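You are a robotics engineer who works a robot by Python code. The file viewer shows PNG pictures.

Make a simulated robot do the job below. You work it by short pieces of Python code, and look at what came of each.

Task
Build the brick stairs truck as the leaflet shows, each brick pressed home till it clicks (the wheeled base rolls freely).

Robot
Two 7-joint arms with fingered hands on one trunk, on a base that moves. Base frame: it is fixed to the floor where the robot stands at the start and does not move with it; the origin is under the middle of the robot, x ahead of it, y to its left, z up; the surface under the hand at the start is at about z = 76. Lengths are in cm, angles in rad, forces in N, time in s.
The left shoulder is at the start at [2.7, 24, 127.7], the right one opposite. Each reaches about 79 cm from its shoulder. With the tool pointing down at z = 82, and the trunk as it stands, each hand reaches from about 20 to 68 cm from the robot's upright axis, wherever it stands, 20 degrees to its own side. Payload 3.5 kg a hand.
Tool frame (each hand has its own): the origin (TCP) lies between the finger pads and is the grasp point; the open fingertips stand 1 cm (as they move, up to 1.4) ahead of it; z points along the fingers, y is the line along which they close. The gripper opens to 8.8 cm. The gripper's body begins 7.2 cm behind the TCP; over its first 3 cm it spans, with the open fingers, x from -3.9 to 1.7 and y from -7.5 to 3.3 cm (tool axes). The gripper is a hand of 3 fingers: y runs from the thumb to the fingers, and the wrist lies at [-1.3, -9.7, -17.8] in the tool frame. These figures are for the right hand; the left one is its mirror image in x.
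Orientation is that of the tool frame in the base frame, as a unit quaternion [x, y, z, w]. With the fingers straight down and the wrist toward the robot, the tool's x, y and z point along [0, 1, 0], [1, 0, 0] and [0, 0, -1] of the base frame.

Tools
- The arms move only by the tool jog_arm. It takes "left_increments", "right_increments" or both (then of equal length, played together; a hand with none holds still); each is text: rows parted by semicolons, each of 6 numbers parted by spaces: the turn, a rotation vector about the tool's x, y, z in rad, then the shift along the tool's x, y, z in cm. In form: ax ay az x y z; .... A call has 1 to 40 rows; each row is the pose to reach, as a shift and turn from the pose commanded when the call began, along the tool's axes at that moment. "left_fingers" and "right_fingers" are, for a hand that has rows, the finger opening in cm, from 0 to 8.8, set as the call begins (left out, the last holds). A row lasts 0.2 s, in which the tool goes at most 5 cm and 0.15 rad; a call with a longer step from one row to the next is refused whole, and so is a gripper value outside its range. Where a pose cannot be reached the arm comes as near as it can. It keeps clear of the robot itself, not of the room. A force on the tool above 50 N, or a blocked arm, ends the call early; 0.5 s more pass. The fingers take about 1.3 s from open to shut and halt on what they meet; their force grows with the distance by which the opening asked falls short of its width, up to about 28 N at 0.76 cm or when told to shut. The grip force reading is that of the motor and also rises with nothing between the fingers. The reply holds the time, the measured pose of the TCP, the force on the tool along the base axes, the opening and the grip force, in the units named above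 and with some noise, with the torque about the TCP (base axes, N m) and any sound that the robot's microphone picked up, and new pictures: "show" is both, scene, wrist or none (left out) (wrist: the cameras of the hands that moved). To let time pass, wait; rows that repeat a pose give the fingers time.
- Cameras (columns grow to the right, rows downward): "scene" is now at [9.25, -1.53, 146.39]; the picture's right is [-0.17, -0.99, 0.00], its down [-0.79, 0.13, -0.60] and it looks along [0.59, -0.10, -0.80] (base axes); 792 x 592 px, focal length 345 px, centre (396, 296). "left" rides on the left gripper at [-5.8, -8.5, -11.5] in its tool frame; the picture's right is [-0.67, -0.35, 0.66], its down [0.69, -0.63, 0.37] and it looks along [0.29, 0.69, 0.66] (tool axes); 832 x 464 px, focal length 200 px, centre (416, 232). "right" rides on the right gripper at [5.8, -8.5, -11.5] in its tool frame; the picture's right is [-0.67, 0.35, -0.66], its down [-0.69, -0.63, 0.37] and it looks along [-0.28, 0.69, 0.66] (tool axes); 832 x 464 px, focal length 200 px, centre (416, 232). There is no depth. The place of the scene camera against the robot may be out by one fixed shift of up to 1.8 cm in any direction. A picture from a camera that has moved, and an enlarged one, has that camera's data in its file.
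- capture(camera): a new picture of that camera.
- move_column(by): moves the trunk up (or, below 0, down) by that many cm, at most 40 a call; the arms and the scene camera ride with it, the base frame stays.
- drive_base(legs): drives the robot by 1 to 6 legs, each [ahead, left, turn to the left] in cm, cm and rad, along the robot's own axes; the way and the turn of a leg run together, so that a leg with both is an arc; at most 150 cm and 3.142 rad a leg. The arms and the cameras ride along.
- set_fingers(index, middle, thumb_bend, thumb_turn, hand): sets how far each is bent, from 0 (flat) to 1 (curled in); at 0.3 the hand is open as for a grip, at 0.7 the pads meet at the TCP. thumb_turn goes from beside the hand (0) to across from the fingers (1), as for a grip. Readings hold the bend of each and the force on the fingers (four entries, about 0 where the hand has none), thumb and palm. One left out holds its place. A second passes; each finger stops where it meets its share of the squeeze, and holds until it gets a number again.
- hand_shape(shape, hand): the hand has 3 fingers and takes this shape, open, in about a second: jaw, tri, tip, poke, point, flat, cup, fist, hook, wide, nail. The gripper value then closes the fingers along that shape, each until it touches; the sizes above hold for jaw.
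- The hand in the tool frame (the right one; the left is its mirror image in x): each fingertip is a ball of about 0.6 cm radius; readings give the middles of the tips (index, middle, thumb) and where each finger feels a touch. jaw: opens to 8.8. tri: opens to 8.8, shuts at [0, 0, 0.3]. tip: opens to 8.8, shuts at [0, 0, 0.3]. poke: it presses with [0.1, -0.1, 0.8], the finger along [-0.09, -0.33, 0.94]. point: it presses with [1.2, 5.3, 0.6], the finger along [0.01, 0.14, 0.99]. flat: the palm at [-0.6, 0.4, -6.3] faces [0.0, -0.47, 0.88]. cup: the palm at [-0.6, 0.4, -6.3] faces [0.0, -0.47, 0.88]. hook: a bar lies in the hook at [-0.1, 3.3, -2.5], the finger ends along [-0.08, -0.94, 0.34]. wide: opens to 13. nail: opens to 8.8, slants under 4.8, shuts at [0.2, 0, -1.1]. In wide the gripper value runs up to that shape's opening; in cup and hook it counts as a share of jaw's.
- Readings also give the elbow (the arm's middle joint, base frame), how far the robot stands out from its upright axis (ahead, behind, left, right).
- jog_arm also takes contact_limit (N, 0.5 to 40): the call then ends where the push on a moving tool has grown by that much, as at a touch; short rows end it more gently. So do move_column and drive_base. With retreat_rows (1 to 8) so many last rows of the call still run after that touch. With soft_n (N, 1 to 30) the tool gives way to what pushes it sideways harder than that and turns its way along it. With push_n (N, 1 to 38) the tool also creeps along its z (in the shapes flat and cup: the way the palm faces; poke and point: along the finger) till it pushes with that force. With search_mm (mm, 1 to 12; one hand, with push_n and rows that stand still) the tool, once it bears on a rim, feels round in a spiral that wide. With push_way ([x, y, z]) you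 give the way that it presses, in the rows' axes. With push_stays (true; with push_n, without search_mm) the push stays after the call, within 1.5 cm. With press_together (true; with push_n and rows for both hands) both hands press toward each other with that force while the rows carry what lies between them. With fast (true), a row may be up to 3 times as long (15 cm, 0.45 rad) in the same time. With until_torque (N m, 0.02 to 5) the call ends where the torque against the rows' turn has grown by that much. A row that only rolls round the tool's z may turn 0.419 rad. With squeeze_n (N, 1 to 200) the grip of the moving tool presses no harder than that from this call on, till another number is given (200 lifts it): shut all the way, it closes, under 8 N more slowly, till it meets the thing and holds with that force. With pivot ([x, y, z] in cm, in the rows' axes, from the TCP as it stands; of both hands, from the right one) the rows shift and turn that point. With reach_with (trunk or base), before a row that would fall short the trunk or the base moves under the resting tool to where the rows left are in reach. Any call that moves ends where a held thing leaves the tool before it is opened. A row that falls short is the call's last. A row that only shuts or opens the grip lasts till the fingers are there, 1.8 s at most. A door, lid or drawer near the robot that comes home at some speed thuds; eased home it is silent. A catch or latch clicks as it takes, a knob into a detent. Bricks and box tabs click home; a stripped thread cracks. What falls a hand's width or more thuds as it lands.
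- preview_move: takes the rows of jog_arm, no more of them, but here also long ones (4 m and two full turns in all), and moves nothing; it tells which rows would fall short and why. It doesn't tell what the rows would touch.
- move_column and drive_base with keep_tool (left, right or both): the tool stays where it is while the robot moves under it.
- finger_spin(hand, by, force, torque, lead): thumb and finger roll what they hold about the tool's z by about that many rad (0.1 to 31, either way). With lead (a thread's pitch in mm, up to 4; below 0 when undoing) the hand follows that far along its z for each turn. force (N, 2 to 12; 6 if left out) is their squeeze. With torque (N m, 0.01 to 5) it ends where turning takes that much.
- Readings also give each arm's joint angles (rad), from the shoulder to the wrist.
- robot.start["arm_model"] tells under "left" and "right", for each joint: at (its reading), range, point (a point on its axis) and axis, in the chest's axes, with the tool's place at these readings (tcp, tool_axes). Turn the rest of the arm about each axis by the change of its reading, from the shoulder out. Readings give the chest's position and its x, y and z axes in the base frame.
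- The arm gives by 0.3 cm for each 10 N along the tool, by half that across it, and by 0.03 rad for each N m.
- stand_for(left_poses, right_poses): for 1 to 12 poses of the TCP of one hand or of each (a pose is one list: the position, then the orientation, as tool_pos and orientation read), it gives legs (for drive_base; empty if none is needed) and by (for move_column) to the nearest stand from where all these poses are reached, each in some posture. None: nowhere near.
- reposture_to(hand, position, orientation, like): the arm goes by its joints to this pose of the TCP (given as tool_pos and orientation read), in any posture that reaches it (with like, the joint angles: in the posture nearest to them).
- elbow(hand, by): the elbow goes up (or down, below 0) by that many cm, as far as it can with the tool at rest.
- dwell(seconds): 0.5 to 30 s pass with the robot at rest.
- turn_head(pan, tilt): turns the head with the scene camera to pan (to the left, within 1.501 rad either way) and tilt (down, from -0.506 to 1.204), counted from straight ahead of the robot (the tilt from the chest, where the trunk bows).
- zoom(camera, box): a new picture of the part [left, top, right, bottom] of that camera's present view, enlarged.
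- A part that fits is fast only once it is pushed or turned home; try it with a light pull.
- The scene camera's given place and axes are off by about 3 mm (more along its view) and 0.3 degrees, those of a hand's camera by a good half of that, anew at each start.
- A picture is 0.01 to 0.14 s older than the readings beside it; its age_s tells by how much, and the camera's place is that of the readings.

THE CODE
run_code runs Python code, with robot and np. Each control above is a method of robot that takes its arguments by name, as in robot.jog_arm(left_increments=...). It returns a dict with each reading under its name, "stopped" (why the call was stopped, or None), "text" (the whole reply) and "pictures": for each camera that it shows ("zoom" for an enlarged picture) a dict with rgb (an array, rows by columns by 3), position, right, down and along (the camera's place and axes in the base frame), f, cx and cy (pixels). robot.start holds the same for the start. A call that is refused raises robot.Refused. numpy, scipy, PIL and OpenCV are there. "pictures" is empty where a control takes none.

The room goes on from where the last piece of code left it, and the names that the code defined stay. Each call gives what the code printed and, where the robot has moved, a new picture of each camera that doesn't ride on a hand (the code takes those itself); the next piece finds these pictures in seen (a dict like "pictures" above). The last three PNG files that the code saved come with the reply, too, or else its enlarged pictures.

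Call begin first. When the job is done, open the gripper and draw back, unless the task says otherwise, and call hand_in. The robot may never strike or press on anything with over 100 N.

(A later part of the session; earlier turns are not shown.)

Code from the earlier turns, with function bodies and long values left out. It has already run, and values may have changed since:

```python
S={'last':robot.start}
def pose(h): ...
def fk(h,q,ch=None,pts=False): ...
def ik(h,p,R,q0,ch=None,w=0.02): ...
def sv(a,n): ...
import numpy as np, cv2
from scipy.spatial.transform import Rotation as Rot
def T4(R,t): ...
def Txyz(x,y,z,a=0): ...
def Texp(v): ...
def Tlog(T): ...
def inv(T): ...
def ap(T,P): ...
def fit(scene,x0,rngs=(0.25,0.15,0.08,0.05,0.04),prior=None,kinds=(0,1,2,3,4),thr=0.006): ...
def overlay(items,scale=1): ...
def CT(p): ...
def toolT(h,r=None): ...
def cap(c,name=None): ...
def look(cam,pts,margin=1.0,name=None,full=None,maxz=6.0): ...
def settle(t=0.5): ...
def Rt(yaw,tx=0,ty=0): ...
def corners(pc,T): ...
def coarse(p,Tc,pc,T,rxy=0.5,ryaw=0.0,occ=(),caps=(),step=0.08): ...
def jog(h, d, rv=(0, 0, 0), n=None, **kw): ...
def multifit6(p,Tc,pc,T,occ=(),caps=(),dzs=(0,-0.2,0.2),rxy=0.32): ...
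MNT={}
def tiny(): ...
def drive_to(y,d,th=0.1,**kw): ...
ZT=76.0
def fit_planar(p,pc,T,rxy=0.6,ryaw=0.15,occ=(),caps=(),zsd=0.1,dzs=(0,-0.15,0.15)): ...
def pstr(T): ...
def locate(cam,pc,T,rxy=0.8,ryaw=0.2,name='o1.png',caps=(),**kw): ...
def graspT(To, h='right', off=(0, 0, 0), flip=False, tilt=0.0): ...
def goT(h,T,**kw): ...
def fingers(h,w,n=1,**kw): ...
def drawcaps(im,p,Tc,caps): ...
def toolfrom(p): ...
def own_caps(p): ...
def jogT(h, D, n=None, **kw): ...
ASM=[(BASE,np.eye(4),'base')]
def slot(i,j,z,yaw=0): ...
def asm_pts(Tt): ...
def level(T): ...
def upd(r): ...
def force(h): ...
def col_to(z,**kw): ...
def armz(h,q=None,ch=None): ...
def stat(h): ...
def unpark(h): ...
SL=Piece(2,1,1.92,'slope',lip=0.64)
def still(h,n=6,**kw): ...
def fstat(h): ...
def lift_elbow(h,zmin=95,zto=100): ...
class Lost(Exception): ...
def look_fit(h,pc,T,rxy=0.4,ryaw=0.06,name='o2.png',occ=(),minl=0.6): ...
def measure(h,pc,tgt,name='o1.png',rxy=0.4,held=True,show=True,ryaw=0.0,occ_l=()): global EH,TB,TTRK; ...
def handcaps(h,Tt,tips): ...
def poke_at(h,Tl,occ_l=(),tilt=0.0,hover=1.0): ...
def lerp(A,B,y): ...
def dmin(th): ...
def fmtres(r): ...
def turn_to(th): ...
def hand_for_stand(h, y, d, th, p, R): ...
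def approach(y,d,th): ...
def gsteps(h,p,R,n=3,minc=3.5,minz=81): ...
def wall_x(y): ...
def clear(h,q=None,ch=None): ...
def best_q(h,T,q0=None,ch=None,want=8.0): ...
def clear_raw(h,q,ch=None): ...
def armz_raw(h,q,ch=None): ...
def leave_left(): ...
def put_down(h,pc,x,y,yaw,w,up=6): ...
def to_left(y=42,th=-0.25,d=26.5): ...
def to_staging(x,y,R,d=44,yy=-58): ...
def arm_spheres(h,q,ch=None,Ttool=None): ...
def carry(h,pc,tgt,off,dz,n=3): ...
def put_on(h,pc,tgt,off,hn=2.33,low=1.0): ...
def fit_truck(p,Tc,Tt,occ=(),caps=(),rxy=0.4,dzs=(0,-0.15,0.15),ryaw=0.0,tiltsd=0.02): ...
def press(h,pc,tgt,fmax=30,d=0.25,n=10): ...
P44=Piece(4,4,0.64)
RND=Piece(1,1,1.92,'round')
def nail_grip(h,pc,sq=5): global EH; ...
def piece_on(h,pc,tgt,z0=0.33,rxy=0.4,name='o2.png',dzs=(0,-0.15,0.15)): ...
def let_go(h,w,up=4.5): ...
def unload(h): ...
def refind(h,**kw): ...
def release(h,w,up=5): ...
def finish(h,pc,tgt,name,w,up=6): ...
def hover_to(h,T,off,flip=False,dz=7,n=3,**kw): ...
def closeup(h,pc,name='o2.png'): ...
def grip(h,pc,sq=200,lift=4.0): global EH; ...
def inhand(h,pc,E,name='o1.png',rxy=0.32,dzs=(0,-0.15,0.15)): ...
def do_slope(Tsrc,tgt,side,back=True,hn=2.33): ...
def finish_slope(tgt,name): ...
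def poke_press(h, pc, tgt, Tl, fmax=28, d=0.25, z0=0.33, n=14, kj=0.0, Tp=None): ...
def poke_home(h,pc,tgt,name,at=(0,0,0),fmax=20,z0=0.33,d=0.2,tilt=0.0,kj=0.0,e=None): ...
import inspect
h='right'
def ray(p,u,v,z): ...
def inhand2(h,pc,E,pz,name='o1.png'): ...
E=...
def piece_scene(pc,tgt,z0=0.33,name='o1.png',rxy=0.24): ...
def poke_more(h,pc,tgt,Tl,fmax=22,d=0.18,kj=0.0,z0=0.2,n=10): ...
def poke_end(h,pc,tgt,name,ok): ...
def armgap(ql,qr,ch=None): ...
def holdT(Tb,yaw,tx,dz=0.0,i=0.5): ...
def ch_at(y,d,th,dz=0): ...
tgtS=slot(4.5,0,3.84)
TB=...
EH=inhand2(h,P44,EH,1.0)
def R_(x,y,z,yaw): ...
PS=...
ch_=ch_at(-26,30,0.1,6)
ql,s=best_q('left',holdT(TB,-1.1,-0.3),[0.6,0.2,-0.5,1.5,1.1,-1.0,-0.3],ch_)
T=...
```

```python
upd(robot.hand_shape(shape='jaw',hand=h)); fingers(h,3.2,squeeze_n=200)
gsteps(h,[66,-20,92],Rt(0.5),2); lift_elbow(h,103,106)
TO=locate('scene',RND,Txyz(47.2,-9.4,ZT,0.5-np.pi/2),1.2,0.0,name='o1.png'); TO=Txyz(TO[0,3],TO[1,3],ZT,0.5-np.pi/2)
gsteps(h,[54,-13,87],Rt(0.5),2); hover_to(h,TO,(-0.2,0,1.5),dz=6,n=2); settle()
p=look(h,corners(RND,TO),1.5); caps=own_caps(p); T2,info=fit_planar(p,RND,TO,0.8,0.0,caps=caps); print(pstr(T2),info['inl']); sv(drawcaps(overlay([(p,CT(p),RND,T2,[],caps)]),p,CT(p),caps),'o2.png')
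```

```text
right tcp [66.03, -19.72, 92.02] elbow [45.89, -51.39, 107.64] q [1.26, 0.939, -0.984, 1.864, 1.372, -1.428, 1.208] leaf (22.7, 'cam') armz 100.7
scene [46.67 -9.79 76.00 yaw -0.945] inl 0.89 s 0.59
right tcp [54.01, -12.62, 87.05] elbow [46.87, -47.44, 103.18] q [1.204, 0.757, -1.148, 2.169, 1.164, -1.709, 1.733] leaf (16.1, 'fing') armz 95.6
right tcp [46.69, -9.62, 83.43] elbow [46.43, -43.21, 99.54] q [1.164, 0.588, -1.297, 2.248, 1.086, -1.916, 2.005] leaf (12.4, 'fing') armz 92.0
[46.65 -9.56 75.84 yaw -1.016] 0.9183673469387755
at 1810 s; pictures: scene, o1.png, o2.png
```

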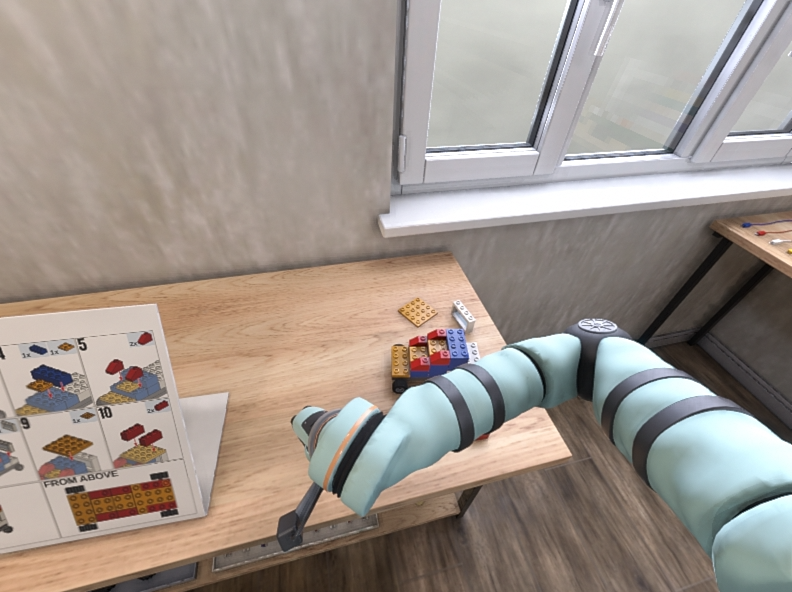

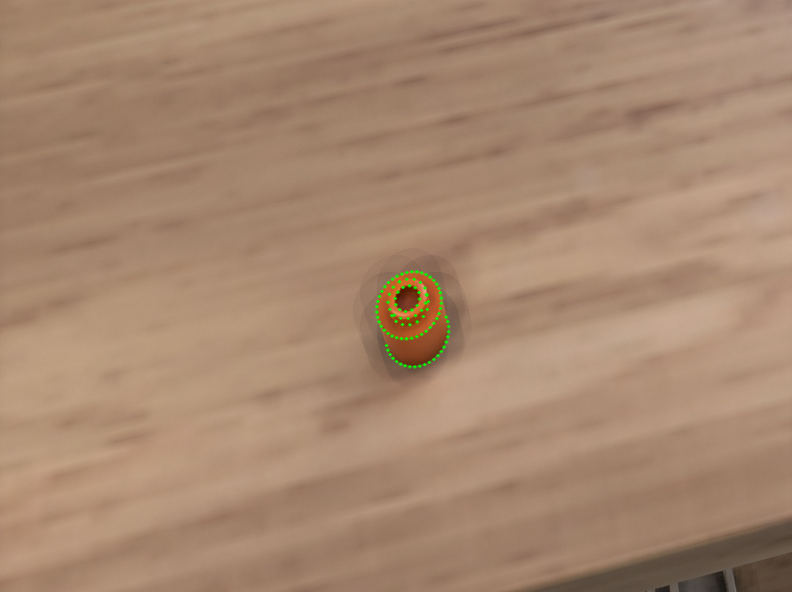

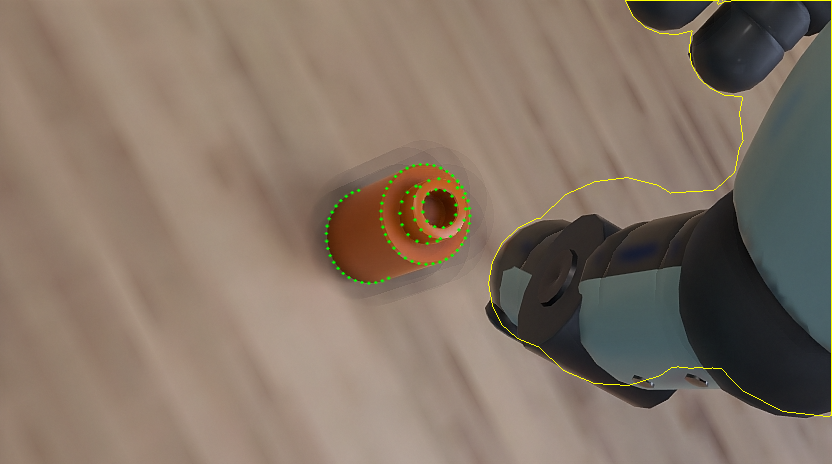

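```python
def noyaw(E):
    # turn a round piece's frame about its own axis so that its y lies along the tool's y
    z=E[:3,2]; y=np.array([0,1.0,0]); y=y-z*(y@z); y/=np.linalg.norm(y); E2=E.copy(); E2[:3,1]=y; E2[:3,0]=np.cross(y,z); return E2
def look_round(h,T,rxy=0.4):
    p=look(h,corners(RND,T),rxy+0.8); caps=own_caps(p); T2,info=fit_planar(p,RND,T,rxy,0.0,caps=caps)
    sv(drawcaps(overlay([(p,CT(p),RND,T2,[],caps)]),p,CT(p),caps),'o2.png')
    E=noyaw(inv(toolfrom(p))@T2); print('round',T2[:3,3],'inl %.2f'%info['inl'],'in tool',E[:3,3])
    if info['inl']<0.6: raise Lost('round fit poor')
    return toolfrom(p)@E,E
def round_down(h,T,off,tol=0.1):
    global EH
    off=np.array(off,float); T,E=look_round(h,T,0.8); jogT(h,graspT(E,h,off+[0,0,2.2])); settle(); T,E=look_round(h,T,0.3)
    for k in range(5):
        r=jogT(h,graspT(E,h,off),contact_limit=3); settle(); T,E=look_round(h,T,0.24)
        if np.abs(graspT(E,h,off)[:3,3]).max()<tol: break
    EH=E; stat(h); return T
TO=round_down(h,T2,(-0.15,0,1.45))
still(h,9,w=0,squeeze_n=7); fstat(h); jog(h,[0,0,0.7],n=1); fstat(h)
E=EH.copy(); t=np.array(S['last'][h+'_fingertips']); EH=noyaw(inhand(h,RND,E))
```

```text
round [46.659 -9.56  75.821] inl 0.94 in tool [-0.092  0.078  7.671]
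round [46.642 -9.591 75.944] inl 0.96 in tool [ 0.049 -0.119  3.511]
round [46.726 -9.728 75.917] inl 0.95 in tool [-0.309  0.138  1.517]
round [46.602 -9.707 76.084] inl 0.89 in tool [-0.051 -0.154  1.133]
round [46.411 -9.582 76.101] inl 0.93 in tool [-0.094 -0.122  1.38 ]
round [46.679 -9.632 75.923] inl 0.94 in tool [-0.294  0.168  1.753]
round [46.581 -9.701 75.907] inl 0.88 in tool [-0.095  0.011  1.432]
right tcp [46.56, -9.5, 77.4] elbow [44.36, -43.61, 96.67] q [1.061, 0.565, -1.396, 2.138, 0.848, -1.751, 1.927] leaf (12.5, 'fing') armz 85.9
[46.53, -9.49, 77.38] w 1.14 F [-0.21, 0.03, 0.13] ff [2.4, 1.6, 0.1, 0.0, 4.2, 0.1] tips [[0.45, 1.07, 0.26], [-0.95, 0.98, 0.25], [-0.04, -1.21, 0.19]] touch [[0.36, 0.82, 0.32], [-0.67, 0.63, 0.32], [0.03, -0.79, 0.2]]
[46.56, -9.49, 77.99] w 1.14 F [-0.5, -0.34, 0.23] ff [2.4, 1.7, 0.0, 0.0, 4.1, 0.1] tips [[0.45, 1.07, 0.26], [-0.95, 0.98, 0.25], [-0.04, -1.21, 0.19]] touch [[0.3, 0.78, 0.28], [-0.63, 0.72, 0.37], [-0.02, -0.77, 0.21]]
Traceback (most recent call last):
  File "code192", line 19, in <module>
    E=EH.copy(); t=np.array(S['last'][h+'_fingertips']); EH=noyaw(inhand(h,RND,E))
                                                                  ~~~~~~^^^^^^^^^
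  File "code113", line 10, in inhand
    E2,info=multifit6(p,Tc,pc,E@Txyz(0,0,0,a),caps=caps,dzs=dzs,rxy=rxy)
            ~~~~~~~~~^^^^^^^^^^^^^^^^^^^^^^^^^^^^^^^^^^^^^^^^^^^^^^^^^^^
  File "code31", line 5, in multifit6
    T1,s=coarse(p,Tc,pc,T@Txyz(0,0,dz),rxy,occ=occ,caps=caps); T2,info=fit6(p,Tc,pc,T1,occ,caps,rngs=(0.12,0.1,0.08,0.06,0.05,0.04,0.04))
                                                                       ~~~~^^^^^^^^^^^^^^^^^^^^^^^^^^^^^^^^^^^^^^^^^^^^^^^^^^^^^^^^^^^^^^
  File "code27", line 16, in fit6
    x,info=fit(lambda x:[(p,Tc,pc,T@Texp(x),occ,caps)],np.zeros(6),rngs); return T@Texp(x),info
           ~~~^^^^^^^^^^^^^^^^^^^^^^^^^^^^^^^^^^^^^^^^^^^^^^^^^^^^^^^^^^
ValueError: need at least one array to concatenate
at 1822 s; pictures: scene, o2.png
```

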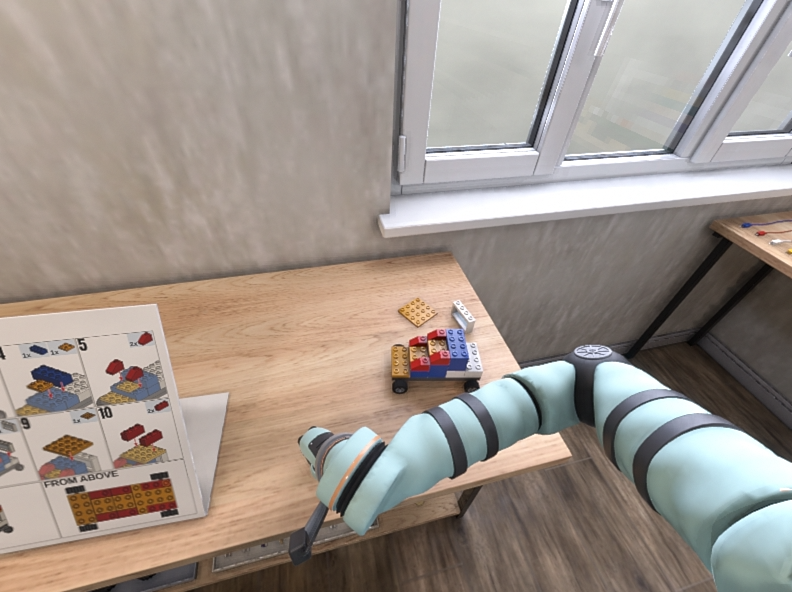

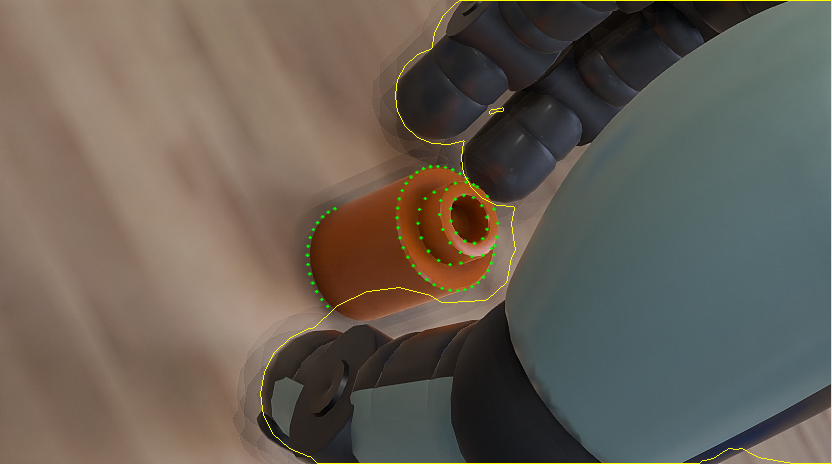

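```python
p=look(h,corners(RND,toolT(h)@EH),0.9); caps=handcaps(h,np.eye(4),p['tips'][h])
sv(drawcaps(overlay([(p,MNT[h],RND,EH,[],[])]),p,MNT[h],caps),'o1.png')
```

```text
at 1822 s; pictures: o1.png
```

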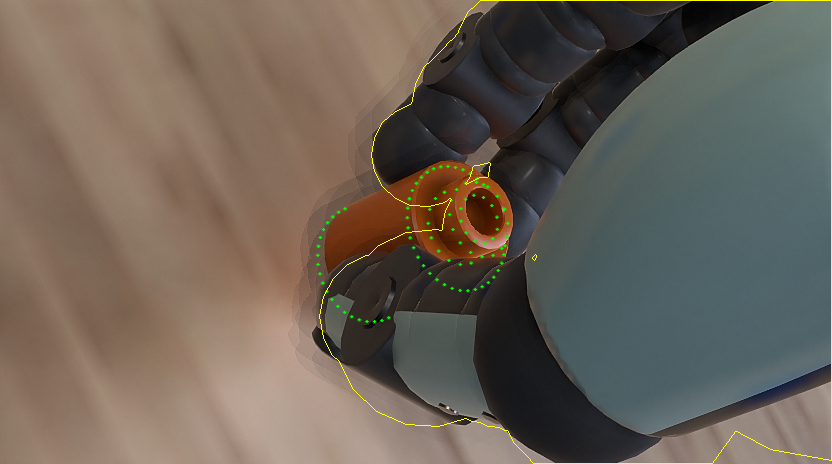

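```python
def rcaps(tips):
    t=np.array(tips)[2]; return [(t+[0,-0.1,0],t+[0.0,-0.75,-1.6],0.62),(t+[0,-0.75,-1.6],t+[0.2,-1.6,-3.6],0.85)]
def inhand_round(h,E,name='o1.png',p=None,occ=()):
    p=p or look(h,corners(RND,toolT(h)@E),0.9); caps=rcaps(p['tips'][h])
    E2,info=multifit6(p,MNT[h],RND,E,occ=occ,caps=caps,dzs=(0,-0.1,0.1),rxy=0.24); E2=noyaw(E2)
    if name: sv(drawcaps(overlay([(p,MNT[h],RND,E2,[],caps)]),p,MNT[h],caps),name)
    print('in hand',Tlog(graspT(E2))[3:],E2[:3,3],'inl %.2f'%info['inl']); return E2,info['inl']
E2,inl=inhand_round(h,EH)
```

```text
Traceback (most recent call last):
  File "code194", line 8, in <module>
    E2,inl=inhand_round(h,EH)
           ~~~~~~~~~~~~^^^^^^
  File "code194", line 5, in inhand_round
    E2,info=multifit6(p,MNT[h],RND,E,occ=occ,caps=caps,dzs=(0,-0.1,0.1),rxy=0.24); E2=noyaw(E2)
            ~~~~~~~~~^^^^^^^^^^^^^^^^^^^^^^^^^^^^^^^^^^^^^^^^^^^^^^^^^^^^^^^^^^^^
  File "code31", line 5, in multifit6
    T1,s=coarse(p,Tc,pc,T@Txyz(0,0,dz),rxy,occ=occ,caps=caps); T2,info=fit6(p,Tc,pc,T1,occ,caps,rngs=(0.12,0.1,0.08,0.06,0.05,0.04,0.04))
                                                                       ~~~~^^^^^^^^^^^^^^^^^^^^^^^^^^^^^^^^^^^^^^^^^^^^^^^^^^^^^^^^^^^^^^
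  File "code27", line 16, in fit6
    x,info=fit(lambda x:[(p,Tc,pc,T@Texp(x),occ,caps)],np.zeros(6),rngs); return T@Texp(x),info
           ~~~^^^^^^^^^^^^^^^^^^^^^^^^^^^^^^^^^^^^^^^^^^^^^^^^^^^^^^^^^^
ValueError: need at least one array to concatenate
at 1822 s; pictures: 4143_zoom.png
```

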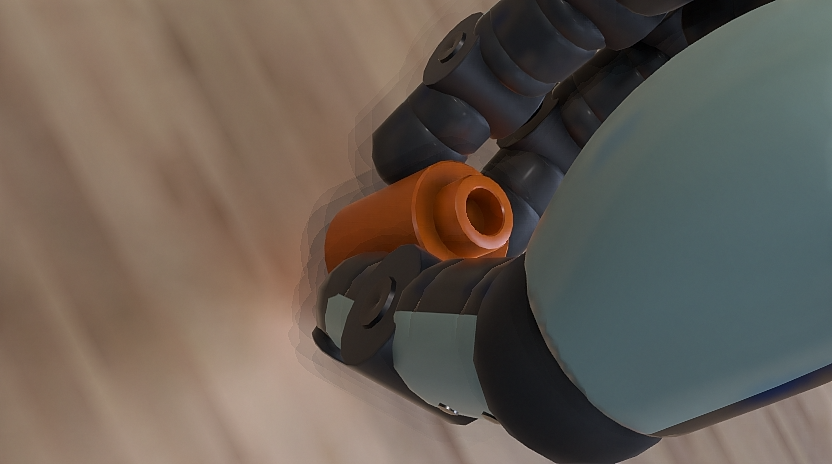

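```python
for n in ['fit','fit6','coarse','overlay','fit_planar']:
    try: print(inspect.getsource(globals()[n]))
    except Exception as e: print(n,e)
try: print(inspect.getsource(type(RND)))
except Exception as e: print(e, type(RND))
tiny()
```

```text
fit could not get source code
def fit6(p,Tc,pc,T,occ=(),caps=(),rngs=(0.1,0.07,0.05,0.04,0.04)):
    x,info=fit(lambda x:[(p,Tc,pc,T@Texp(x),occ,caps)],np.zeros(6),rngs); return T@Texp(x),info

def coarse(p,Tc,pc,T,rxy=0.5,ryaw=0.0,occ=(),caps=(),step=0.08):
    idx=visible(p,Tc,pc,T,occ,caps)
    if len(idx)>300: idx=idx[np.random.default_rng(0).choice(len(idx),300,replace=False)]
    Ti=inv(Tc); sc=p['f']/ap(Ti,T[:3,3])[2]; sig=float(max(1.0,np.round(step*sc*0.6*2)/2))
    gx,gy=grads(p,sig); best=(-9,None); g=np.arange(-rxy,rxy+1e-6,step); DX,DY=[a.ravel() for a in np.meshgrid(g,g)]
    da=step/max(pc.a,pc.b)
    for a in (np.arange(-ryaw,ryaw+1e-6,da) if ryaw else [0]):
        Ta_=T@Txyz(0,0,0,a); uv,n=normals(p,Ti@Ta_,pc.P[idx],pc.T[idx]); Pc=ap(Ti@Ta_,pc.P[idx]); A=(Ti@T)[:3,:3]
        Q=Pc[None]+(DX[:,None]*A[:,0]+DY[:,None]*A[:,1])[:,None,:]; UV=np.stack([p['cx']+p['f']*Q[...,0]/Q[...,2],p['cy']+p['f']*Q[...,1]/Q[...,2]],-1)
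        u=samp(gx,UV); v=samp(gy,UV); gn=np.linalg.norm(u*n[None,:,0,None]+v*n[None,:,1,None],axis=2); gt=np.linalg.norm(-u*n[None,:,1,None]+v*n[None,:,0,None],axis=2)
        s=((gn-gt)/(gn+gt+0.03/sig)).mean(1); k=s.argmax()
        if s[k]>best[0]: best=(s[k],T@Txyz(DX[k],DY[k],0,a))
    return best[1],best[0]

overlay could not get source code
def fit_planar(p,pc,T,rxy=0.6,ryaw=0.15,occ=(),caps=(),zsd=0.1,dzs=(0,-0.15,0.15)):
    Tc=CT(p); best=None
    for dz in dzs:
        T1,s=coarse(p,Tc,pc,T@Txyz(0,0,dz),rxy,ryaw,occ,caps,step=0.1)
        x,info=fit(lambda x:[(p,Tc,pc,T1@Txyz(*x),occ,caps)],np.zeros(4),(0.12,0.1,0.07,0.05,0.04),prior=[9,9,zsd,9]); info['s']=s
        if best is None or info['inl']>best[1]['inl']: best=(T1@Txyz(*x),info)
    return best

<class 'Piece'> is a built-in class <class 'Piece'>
at 1822 s; pictures: none.png
```

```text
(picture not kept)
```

```python
def fit_round(p,Tc,E,occ=(),caps=(),rxy=0.24):
    best=None
    for dz in (0,-0.1,0.1):
        T1,s=coarse(p,Tc,RND,E@Txyz(0,0,dz),rxy,occ=occ,caps=caps)
        try: x,info=fit(lambda x:[(p,Tc,RND,T1@Texp(np.r_[x,0]),occ,caps)],np.zeros(5),(0.12,0.1,0.08,0.06,0.05,0.04),prior=[1,1,0.3,0.2,0.2])
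        except Exception as e: continue
        if best is None or info['inl']>best[1]['inl']: best=(noyaw(T1@Texp(np.r_[x,0])),info)
    return best
def inhand_round(h,E,name='o1.png',p=None,occ=()):
    p=p or look(h,corners(RND,toolT(h)@E),0.9); caps=rcaps(p['tips'][h]); E2,info=fit_round(p,MNT[h],E,occ,caps)
    if name: sv(drawcaps(overlay([(p,MNT[h],RND,E2,[],caps)]),p,MNT[h],caps),name)
    print('in hand',Tlog(graspT(E2))[3:],E2[:3,3],'inl %.2f'%info['inl']); return E2,info['inl']
E2,inl=inhand_round(h,EH)
```

```text
in hand [-0.    -0.017 -0.   ] [-0.123  0.088  1.372] inl 0.88
at 1822 s; pictures: o1.png
```

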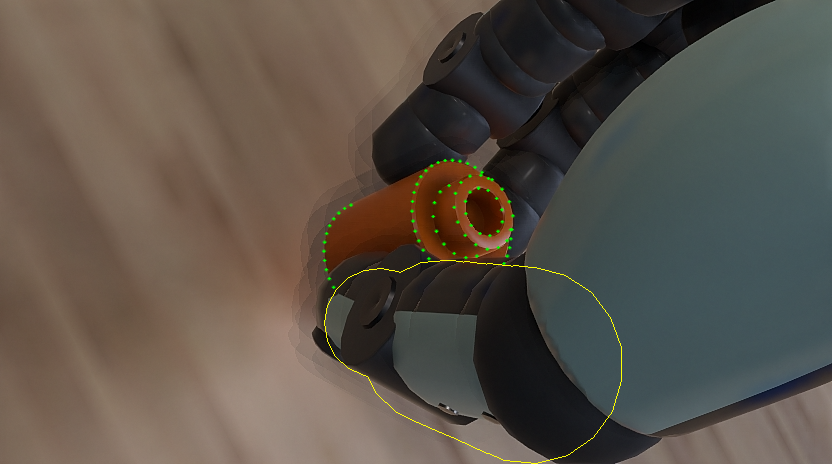

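```python
EH=E2; jog(h,[0,0,1.5]); gsteps(h,[47,-20.3,79.3],Rt(0.6),3); settle(); EH,inl=inhand_round(h,EH)
T=Txyz(47,-20.3,ZT,0.6-np.pi/2); goT(h,T@Txyz(0,0,0.6)@inv(EH)); r=jog(h,[0,0,-1.2],n=8,contact_limit=1.5); F=force(h); print(F,(toolT(h)@EH)[:3,3])
if F[2]>2.5: jog(h,[0,0,0.08])
T=level(toolT(h)@EH); T[2,3]=ZT
still(h,3,w=0,squeeze_n=2); fingers(h,2.8); settle(); jog(h,[0,0,2],contact_limit=3); jog(h,[0,0,5]); settle(); TO,E=look_round(h,T,0.6)
```

```text
right tcp [46.86, -20.3, 79.51] elbow [41.69, -55.15, 102.56] q [1.018, 1.012, -1.388, 2.403, 0.754, -1.435, 1.695] leaf (22.9, 'fing') armz 88.1
in hand [ 0.041  0.016 -0.   ] [-0.128  0.039  1.395] inl 0.92
[-0.13 -0.43  0.53] [ 47.26  -20.604  75.89 ]
round [ 47.31  -20.512  75.839] inl 0.95 in tool [ 0.097 -0.128  8.608]
at 1834 s; pictures: scene, o1.png, o2.png
```

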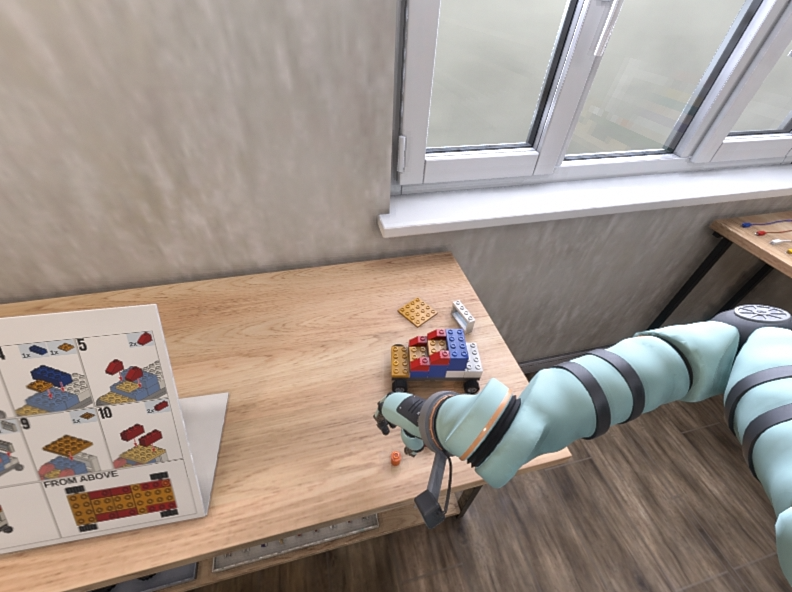

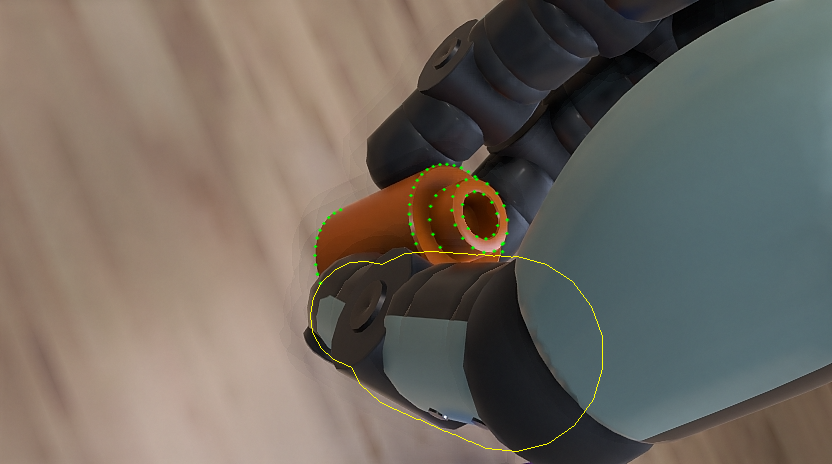

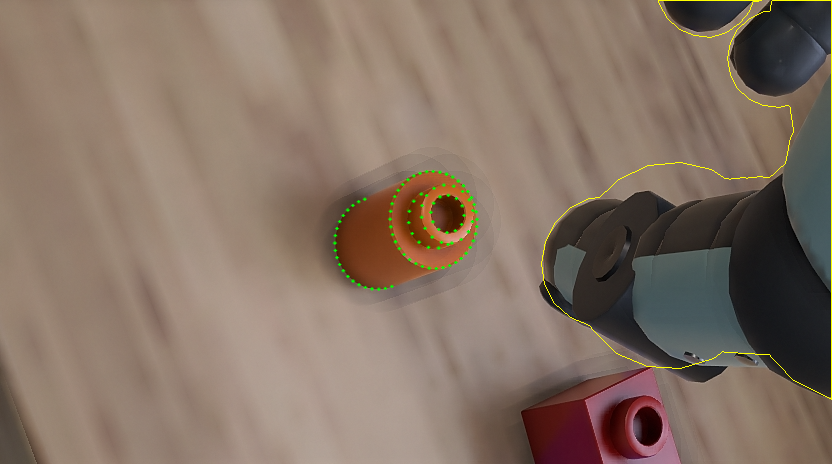

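```python
gsteps(h,[54,-24,89],Rt(0.3),2); gsteps(h,[63,-32,93],Rt(0.1),2); lift_elbow(h,104,107)
col_to(117.5); drive_to(-27,60,0.1); stat('right'); stat('left')
unpark('left'); tiny()
```

```text
right tcp [53.99, -23.95, 89.29] elbow [42.68, -56.49, 109.91] q [1.23, 1.164, -1.196, 2.384, 1.196, -1.587, 1.852] leaf (26.9, 'cam') armz 97.7
right tcp [63.25, -31.83, 92.96] elbow [40.05, -59.47, 113.41] q [1.264, 1.326, -1.103, 2.124, 1.347, -1.435, 1.635] leaf (30.2, 'wall-fing') armz 101.5
chest [10.1, -13.9, 117.78] None L [13.86, 32.2, 67.99] R [63.0, -31.99, 98.06] [56.3, 28.3, 49.3, 54.1] (23.8, 'fing') (30.5, 'wall-fing')
at [-18.18, -27.17, 0.103] edge 60.2 None
right tcp [35.3, -45.02, 97.97] elbow [11.17, -72.43, 116.4] q [1.129, 1.241, -0.991, 2.056, 1.351, -1.497, 1.578] leaf (51.8, 'fing') armz 200.0
left tcp [-14.34, 18.88, 67.99] elbow [-42.96, 7.0, 105.21] q [-0.969, 0.552, 0.108, 1.941, 0.38, -0.342, 0.586] leaf (51.9, 'fing') armz 200.0
left tcp [24.77, 1.19, 95.49] elbow [-3.63, 7.92, 92.07] q [0.454, 0.368, 0.04, 2.229, 1.286, -2.402, 1.141] leaf (22.7, 'fing') armz 200.0
at 1846 s; pictures: scene, none.png
```

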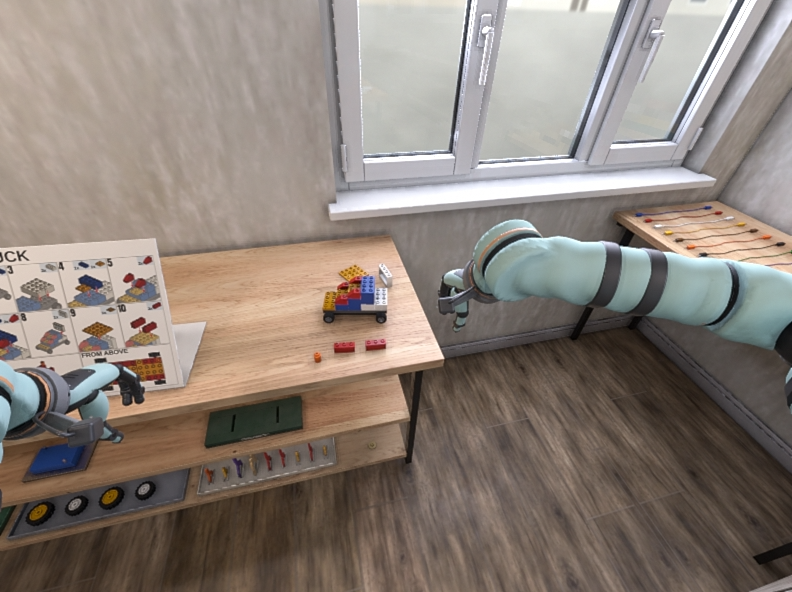

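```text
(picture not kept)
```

```python
upd(robot.hand_shape(shape='poke',hand='left'))
ST=(-27,30,0.1); Th=holdT(TB,-1.1,-0.3,dz=11)
hand_for_stand('left',*ST,Th[:3,3],Rot.from_matrix(Th[:3,:3])); stat('left')
ch_=ch_at(*ST); ql=np.array(S['last']['left_joint angles']); print('there:',clear('left',ql,ch_),armz('left',ql,ch_),fk('left',ql,ch_,pts=True)[2][3])
q,e=ik('left',holdT(TB,-1.1,-0.3)[:3,3],Rot.from_matrix(Th[:3,:3]),ql,ch_); print('down:',e,np.round(q,2),clear('left',q,ch_),armz('left',q,ch_),fk('left',q,ch_,pts=True)[2][3])
print(S['last']['left_fingertips'],S['last']['chest position'],S['last']['chest axes']); tiny()
```

```text
left tcp [32.8, -23.48, 92.28] elbow [3.4, 1.42, 94.26] q [0.705, 0.206, -0.312, 1.651, 1.386, -1.517, -0.094] leaf (27.2, 'fore') armz 200.0
there: (8.5, 'fore') 88.3 [34.064  1.57  94.319]
down: 1.706736235565067e-05 [ 0.59  0.13 -0.33  1.4   1.3  -1.26 -0.47] (8.2, 'fore') 86.8 [30.922 -0.26  91.871]
[[-0.16, 0.02, 0.29], [0.81, -0.34, -4.08], [-0.48, -0.18, -3.34]] [-17.56, -27.52, 117.68] [[0.9884, 0.1035, -0.111], [-0.1041, 0.9946, 0.0008], [0.1104, 0.0107, 0.9938]]
at 1851 s; pictures: scene, none.png
```

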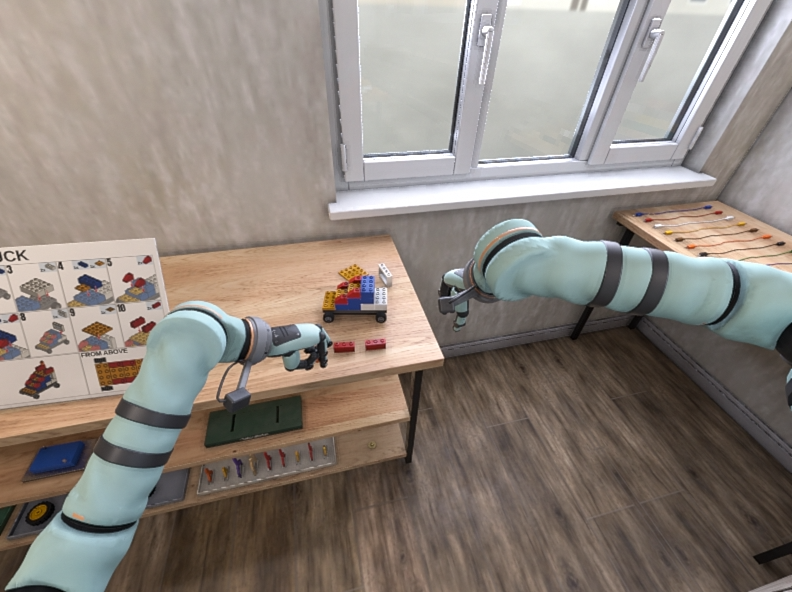

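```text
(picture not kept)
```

```python
drive_to(-27,43,0.1); stat('left'); stat('right')
drive_to(-27,30,0.1); stat('left'); stat('right'); print(armgap(S['last']['left_joint angles'],S['last']['right_joint angles']))
cap('left','w.png')
```

```text
at [-0.57, -26.86, 0.107] edge 42.6 None
left tcp [50.59, -23.03, 92.32] elbow [21.14, 1.6, 94.41] q [0.707, 0.206, -0.312, 1.651, 1.388, -1.52, -0.091] leaf (15.1, 'fore') armz 95.0
right tcp [52.94, -44.84, 98.11] elbow [29.04, -72.11, 116.58] q [1.129, 1.248, -0.99, 2.068, 1.353, -1.501, 1.585] leaf (41.7, 'wall-fing') armz 106.6
at [12.43, -27.43, 0.104] edge 29.7 None
left tcp [63.45, -23.26, 92.18] elbow [34.05, 1.62, 94.47] q [0.707, 0.206, -0.312, 1.651, 1.388, -1.52, -0.091] leaf (8.3, 'fore') armz 88.4
right tcp [65.73, -45.19, 98.07] elbow [41.77, -72.38, 116.51] q [1.129, 1.248, -0.99, 2.068, 1.353, -1.501, 1.585] leaf (28.9, 'wall-fing') armz 106.6
(15.8, 'fing', 'cam')
at 1855 s; pictures: scene, w.png
```

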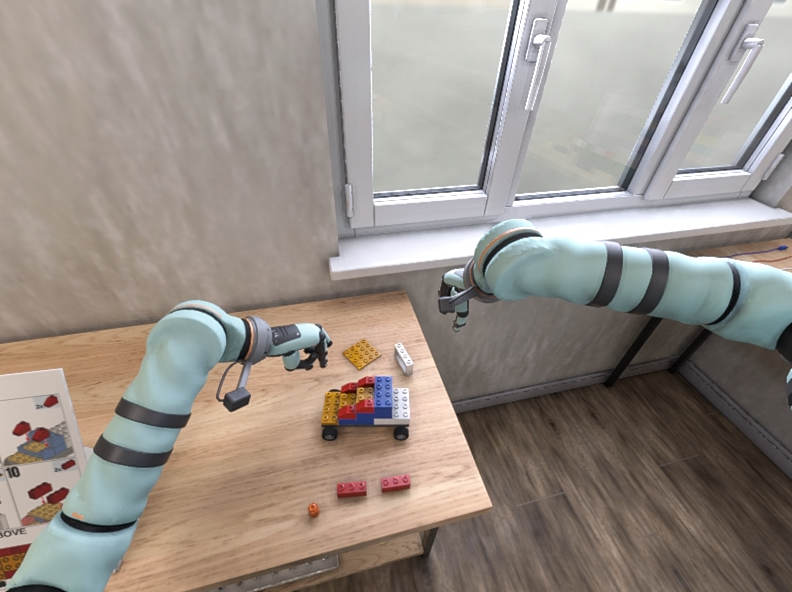

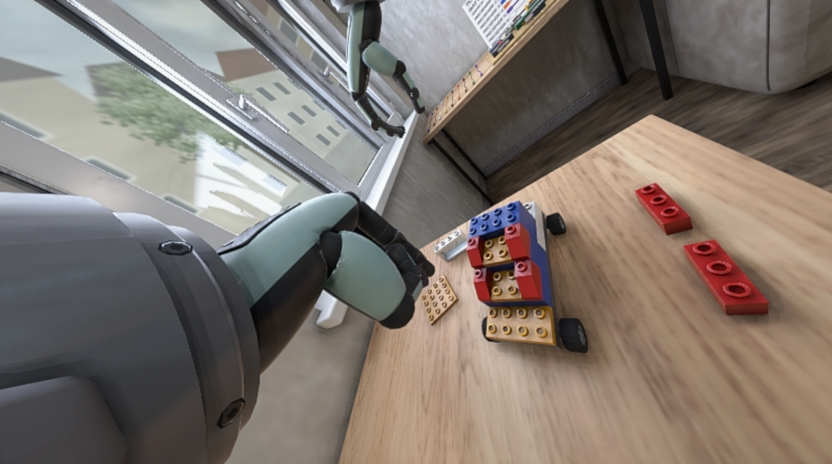

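```python
def hold_goal(dz,yaw=0.6,tx=-0.3):
    # left tool pose in the truck frame; yaw is relative to the truck's x axis
    tip=np.array(S['last']['left_fingertips'][0]); c=slot(0.45,1.5,0.64)[:3,3]+[0,0,0.2+0.6+dz]; R=Rt(yaw,tx); return T4(R,c-R.apply(tip))
refind('left',name=None)
goT('left',TB@hold_goal(5)); settle(); stat('left')
for dz in (2.0,1.0,1.0,1.0):
    measure('left',None,None,held=False); D=TTRK@hold_goal(dz); print(D[:3,3])
    if dz==1.0 and np.abs(D[:3,3]).max()<0.13: break
    r=jogT('left',D,contact_limit=3); settle()
    if r['stopped']: print(r['stopped']); break
stat('left'); look('scene',np.r_[asm_pts(TB),[pose('left')[0]+[0,5,8]]],1,name='z1.png')
```

```text
truck [62.26 -30.15 78.59 yaw -1.698] inl 0.68 [ 0.     0.002 -0.   ]
left tcp [63.22, -23.67, 85.96] elbow [32.12, 1.5, 93.14] q [0.634, 0.199, -0.372, 1.541, 1.332, -1.339, -0.278] leaf (8.0, 'fore') armz 87.1
truck [62.26 -30.04 78.61 yaw -1.698] inl 0.67 [-0.     0.001  0.   ]
[ 0.083 -1.052  2.887]
truck [62.27 -30.03 78.48 yaw -1.698] inl 0.62 [-0.002 -0.001 -0.   ]
[ 0.029 -0.228  0.985]
truck [62.21 -29.94 78.47 yaw -1.699] inl 0.61 [-0.002 -0.002 -0.   ]
[-0.033 -0.101  0.012]
left tcp [63.14, -23.53, 81.88] elbow [31.61, 1.93, 92.82] q [0.618, 0.218, -0.433, 1.443, 1.332, -1.201, -0.398] leaf (7.3, 'fore') armz 86.8
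at 1861 s; pictures: scene, o1.png, z1.png
```

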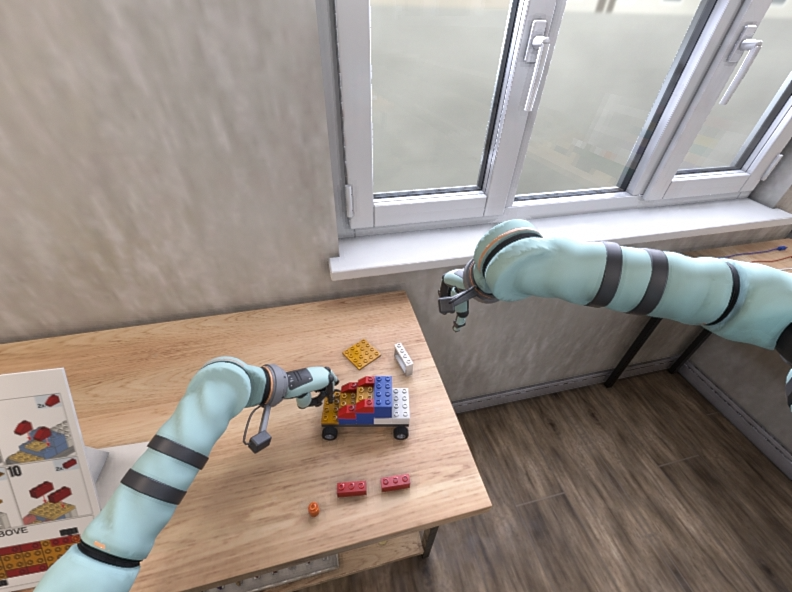

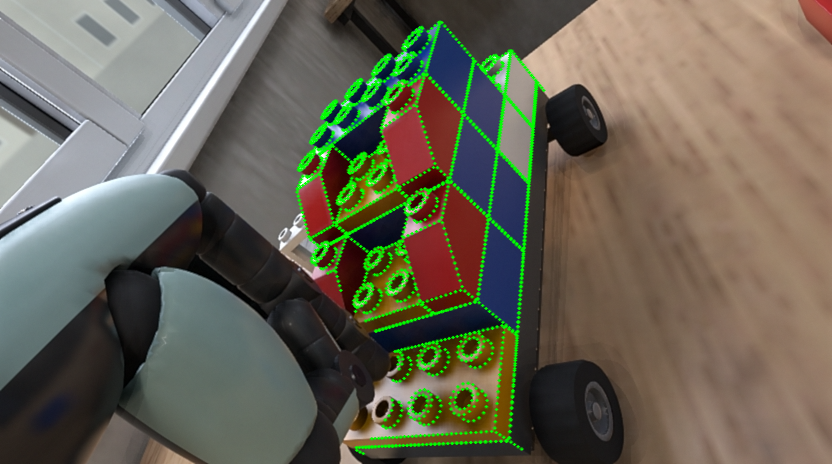

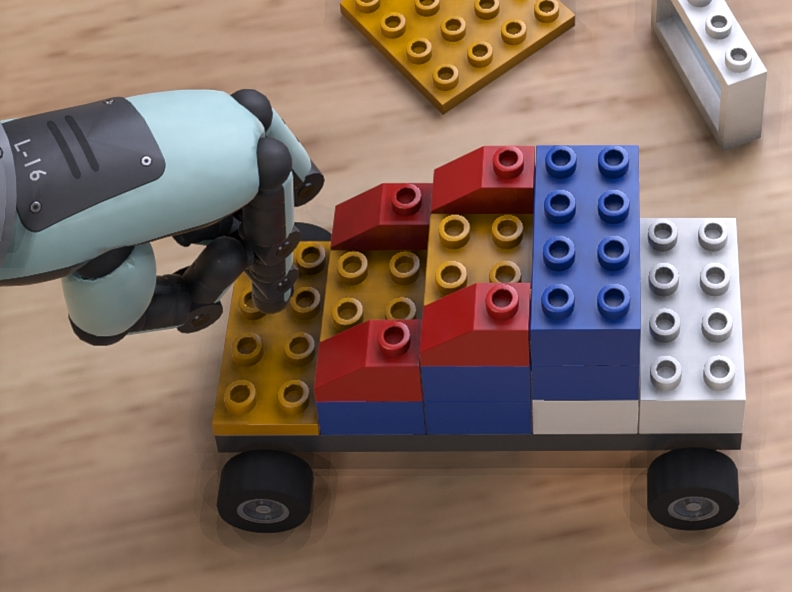

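```python
def hold_down(n=10):
    r=jog('left',[0,0,-1.6],n=4,contact_limit=2.0); print(force('left'))
    way=pose('left')[1].inv().apply([0,0,-1.0])
    r=still('left',8,push_n=n,push_stays=True,push_way=[float(x) for x in way]); print([l for l in r['text'].split('\n') if 'push' in l or 'stop' in l]); fstat('left')
hold_down(10); measure('left',None,None,held=False); print(ap(inv(TTRK),np.array(S['last']['left_fingertips'][0])))
look('scene',np.r_[asm_pts(TB),[pose('left')[0]+[0,5,8]]],1,name='z1.png')
```

```text
[0.13 0.36 0.29]
['stops so far: 1']
[63.14, -23.64, 80.54] w 0.0 F [0.83, -0.03, 9.64] ff [9.5, 0.0, 0.1, 0.0, 0.0, 0.0] tips [[-0.18, 0.12, 0.32], [0.81, -0.34, -4.08], [-0.5, -0.28, -3.37]] touch [[-0.46, 0.37, 0.88], None, None]
truck [62.35 -30.03 78.60 yaw -1.699] inl 0.55 [-0.005 -0.    -0.   ]
[-6.238  0.051  1.732]
at 1865 s; pictures: scene, o1.png, z1.png
```

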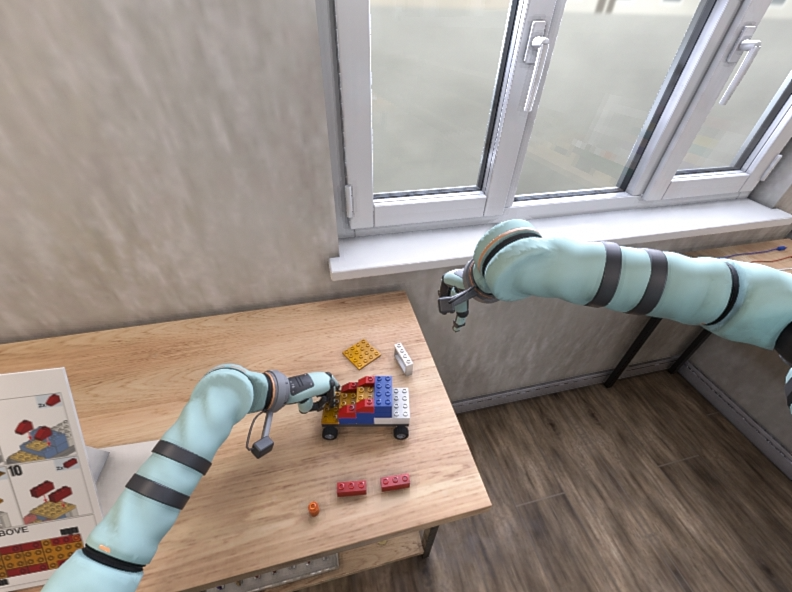

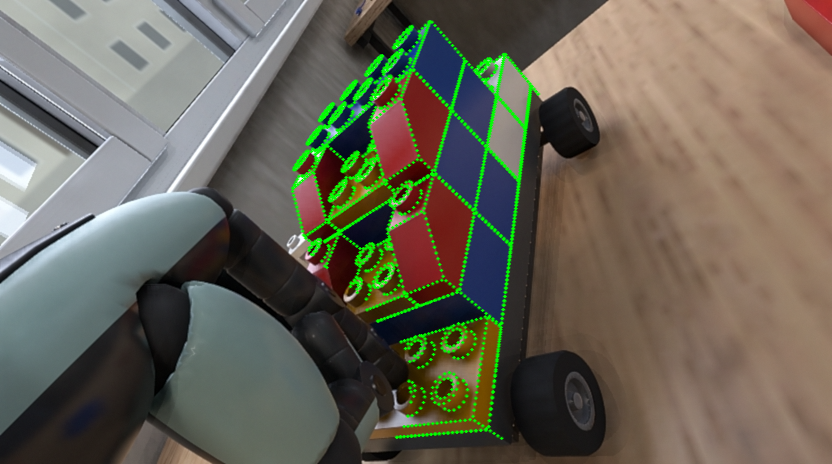

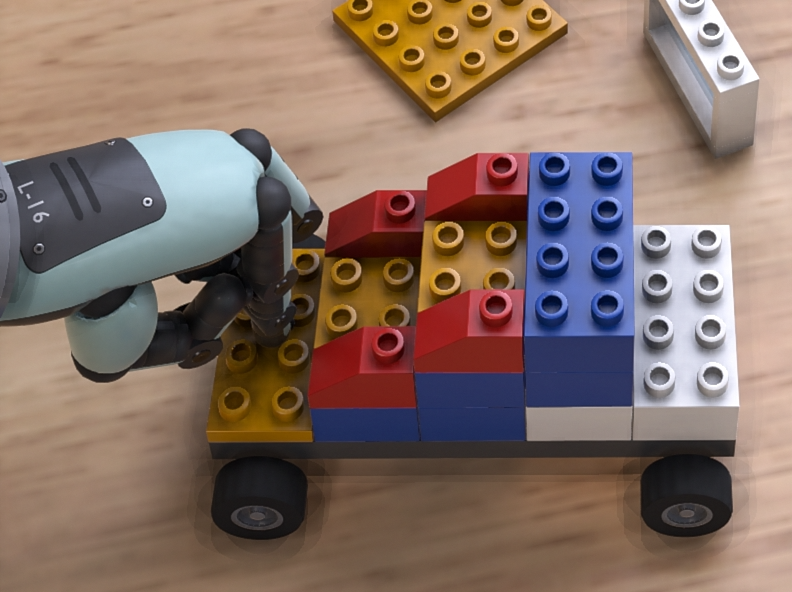

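```python
def own_caps(p):
    c=p['cam']; out=list(handcaps(c,toolfrom(p),p['tips'][c])); o='left' if c=='right' else 'right'; To=toolT(o)
    if np.linalg.norm(To[:3,3]-TB[:3,3])<16:
        m=np.array([1 if o=='right' else -1,1,1]); out+=list(handcaps(o,To,S['last'][o+'_fingertips']))
        out+=[(ap(To,np.array([-0.3,1.0,-6])*m),ap(To,np.array([-1,-5,-11.5])*m),2.6),(ap(To,np.array([-1,-5,-11.5])*m),ap(To,np.array([-1.3,-9.7,-17.8])*m),3.6),(ap(To,np.array([-0.9,3.2,-3.2])*m),ap(To,np.array([-0.9,2.6,-6])*m),1.0)]
    return out
tgt=tgtS; pl0=look('left',corners(SL,TB@tgt),0.4,name='z1.png')
ASM[:]=[a for a in ASM if a[2]!='slope45near']
upd(robot.hand_shape(shape='poke',hand=h))
gsteps(h,[61,-36,93],Rt(-0.12,-0.15),2); lift_elbow(h,102,105); print(armgap(S['last']['left_joint angles'],S['last']['right_joint angles']),force('left'))
Tp=tgt@Txyz(0,0,0.02); Tl=tgt.copy(); Tl[:3,3]=ap(Tp,np.array([0.5,0.0,1.92+0.35]))
poke_at(h,Tl,[(SL,Tp)],tilt=-0.28); stat(h); print(armgap(S['last']['left_joint angles'],S['last']['right_joint angles']),force('left'))
measure(h,None,None,held=False,occ_l=[(SL,Tp)])
```

```text
right tcp [61.14, -35.88, 93.09] elbow [46.6, -64.2, 110.18] q [1.134, 0.881, -1.18, 2.166, 1.157, -2.053, 2.361] leaf (33.5, 'cam') armz 100.5
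(9.9, 'fing', 'fing') [-3.28  0.54  9.88]
poke off [-0.092 -0.86   1.672]
poke off [-0.036  0.116  0.74 ]
poke off [ 0.124 -0.057 -0.069]
poke off [-0.057 -0.016  0.093]
right tcp [59.79, -30.54, 87.25] elbow [46.67, -58.59, 104.97] q [1.07, 0.639, -1.342, 2.037, 0.906, -2.169, 2.536] leaf (27.8, 'cam') armz 93.5
(3.6, 'fing', 'fing') [-1.84  0.16  9.51]
truck [62.33 -30.33 78.52 yaw -1.698] inl 0.84 [ 0.001  0.001 -0.   ]
at 1877 s; pictures: scene, z1.png, o1.png
```

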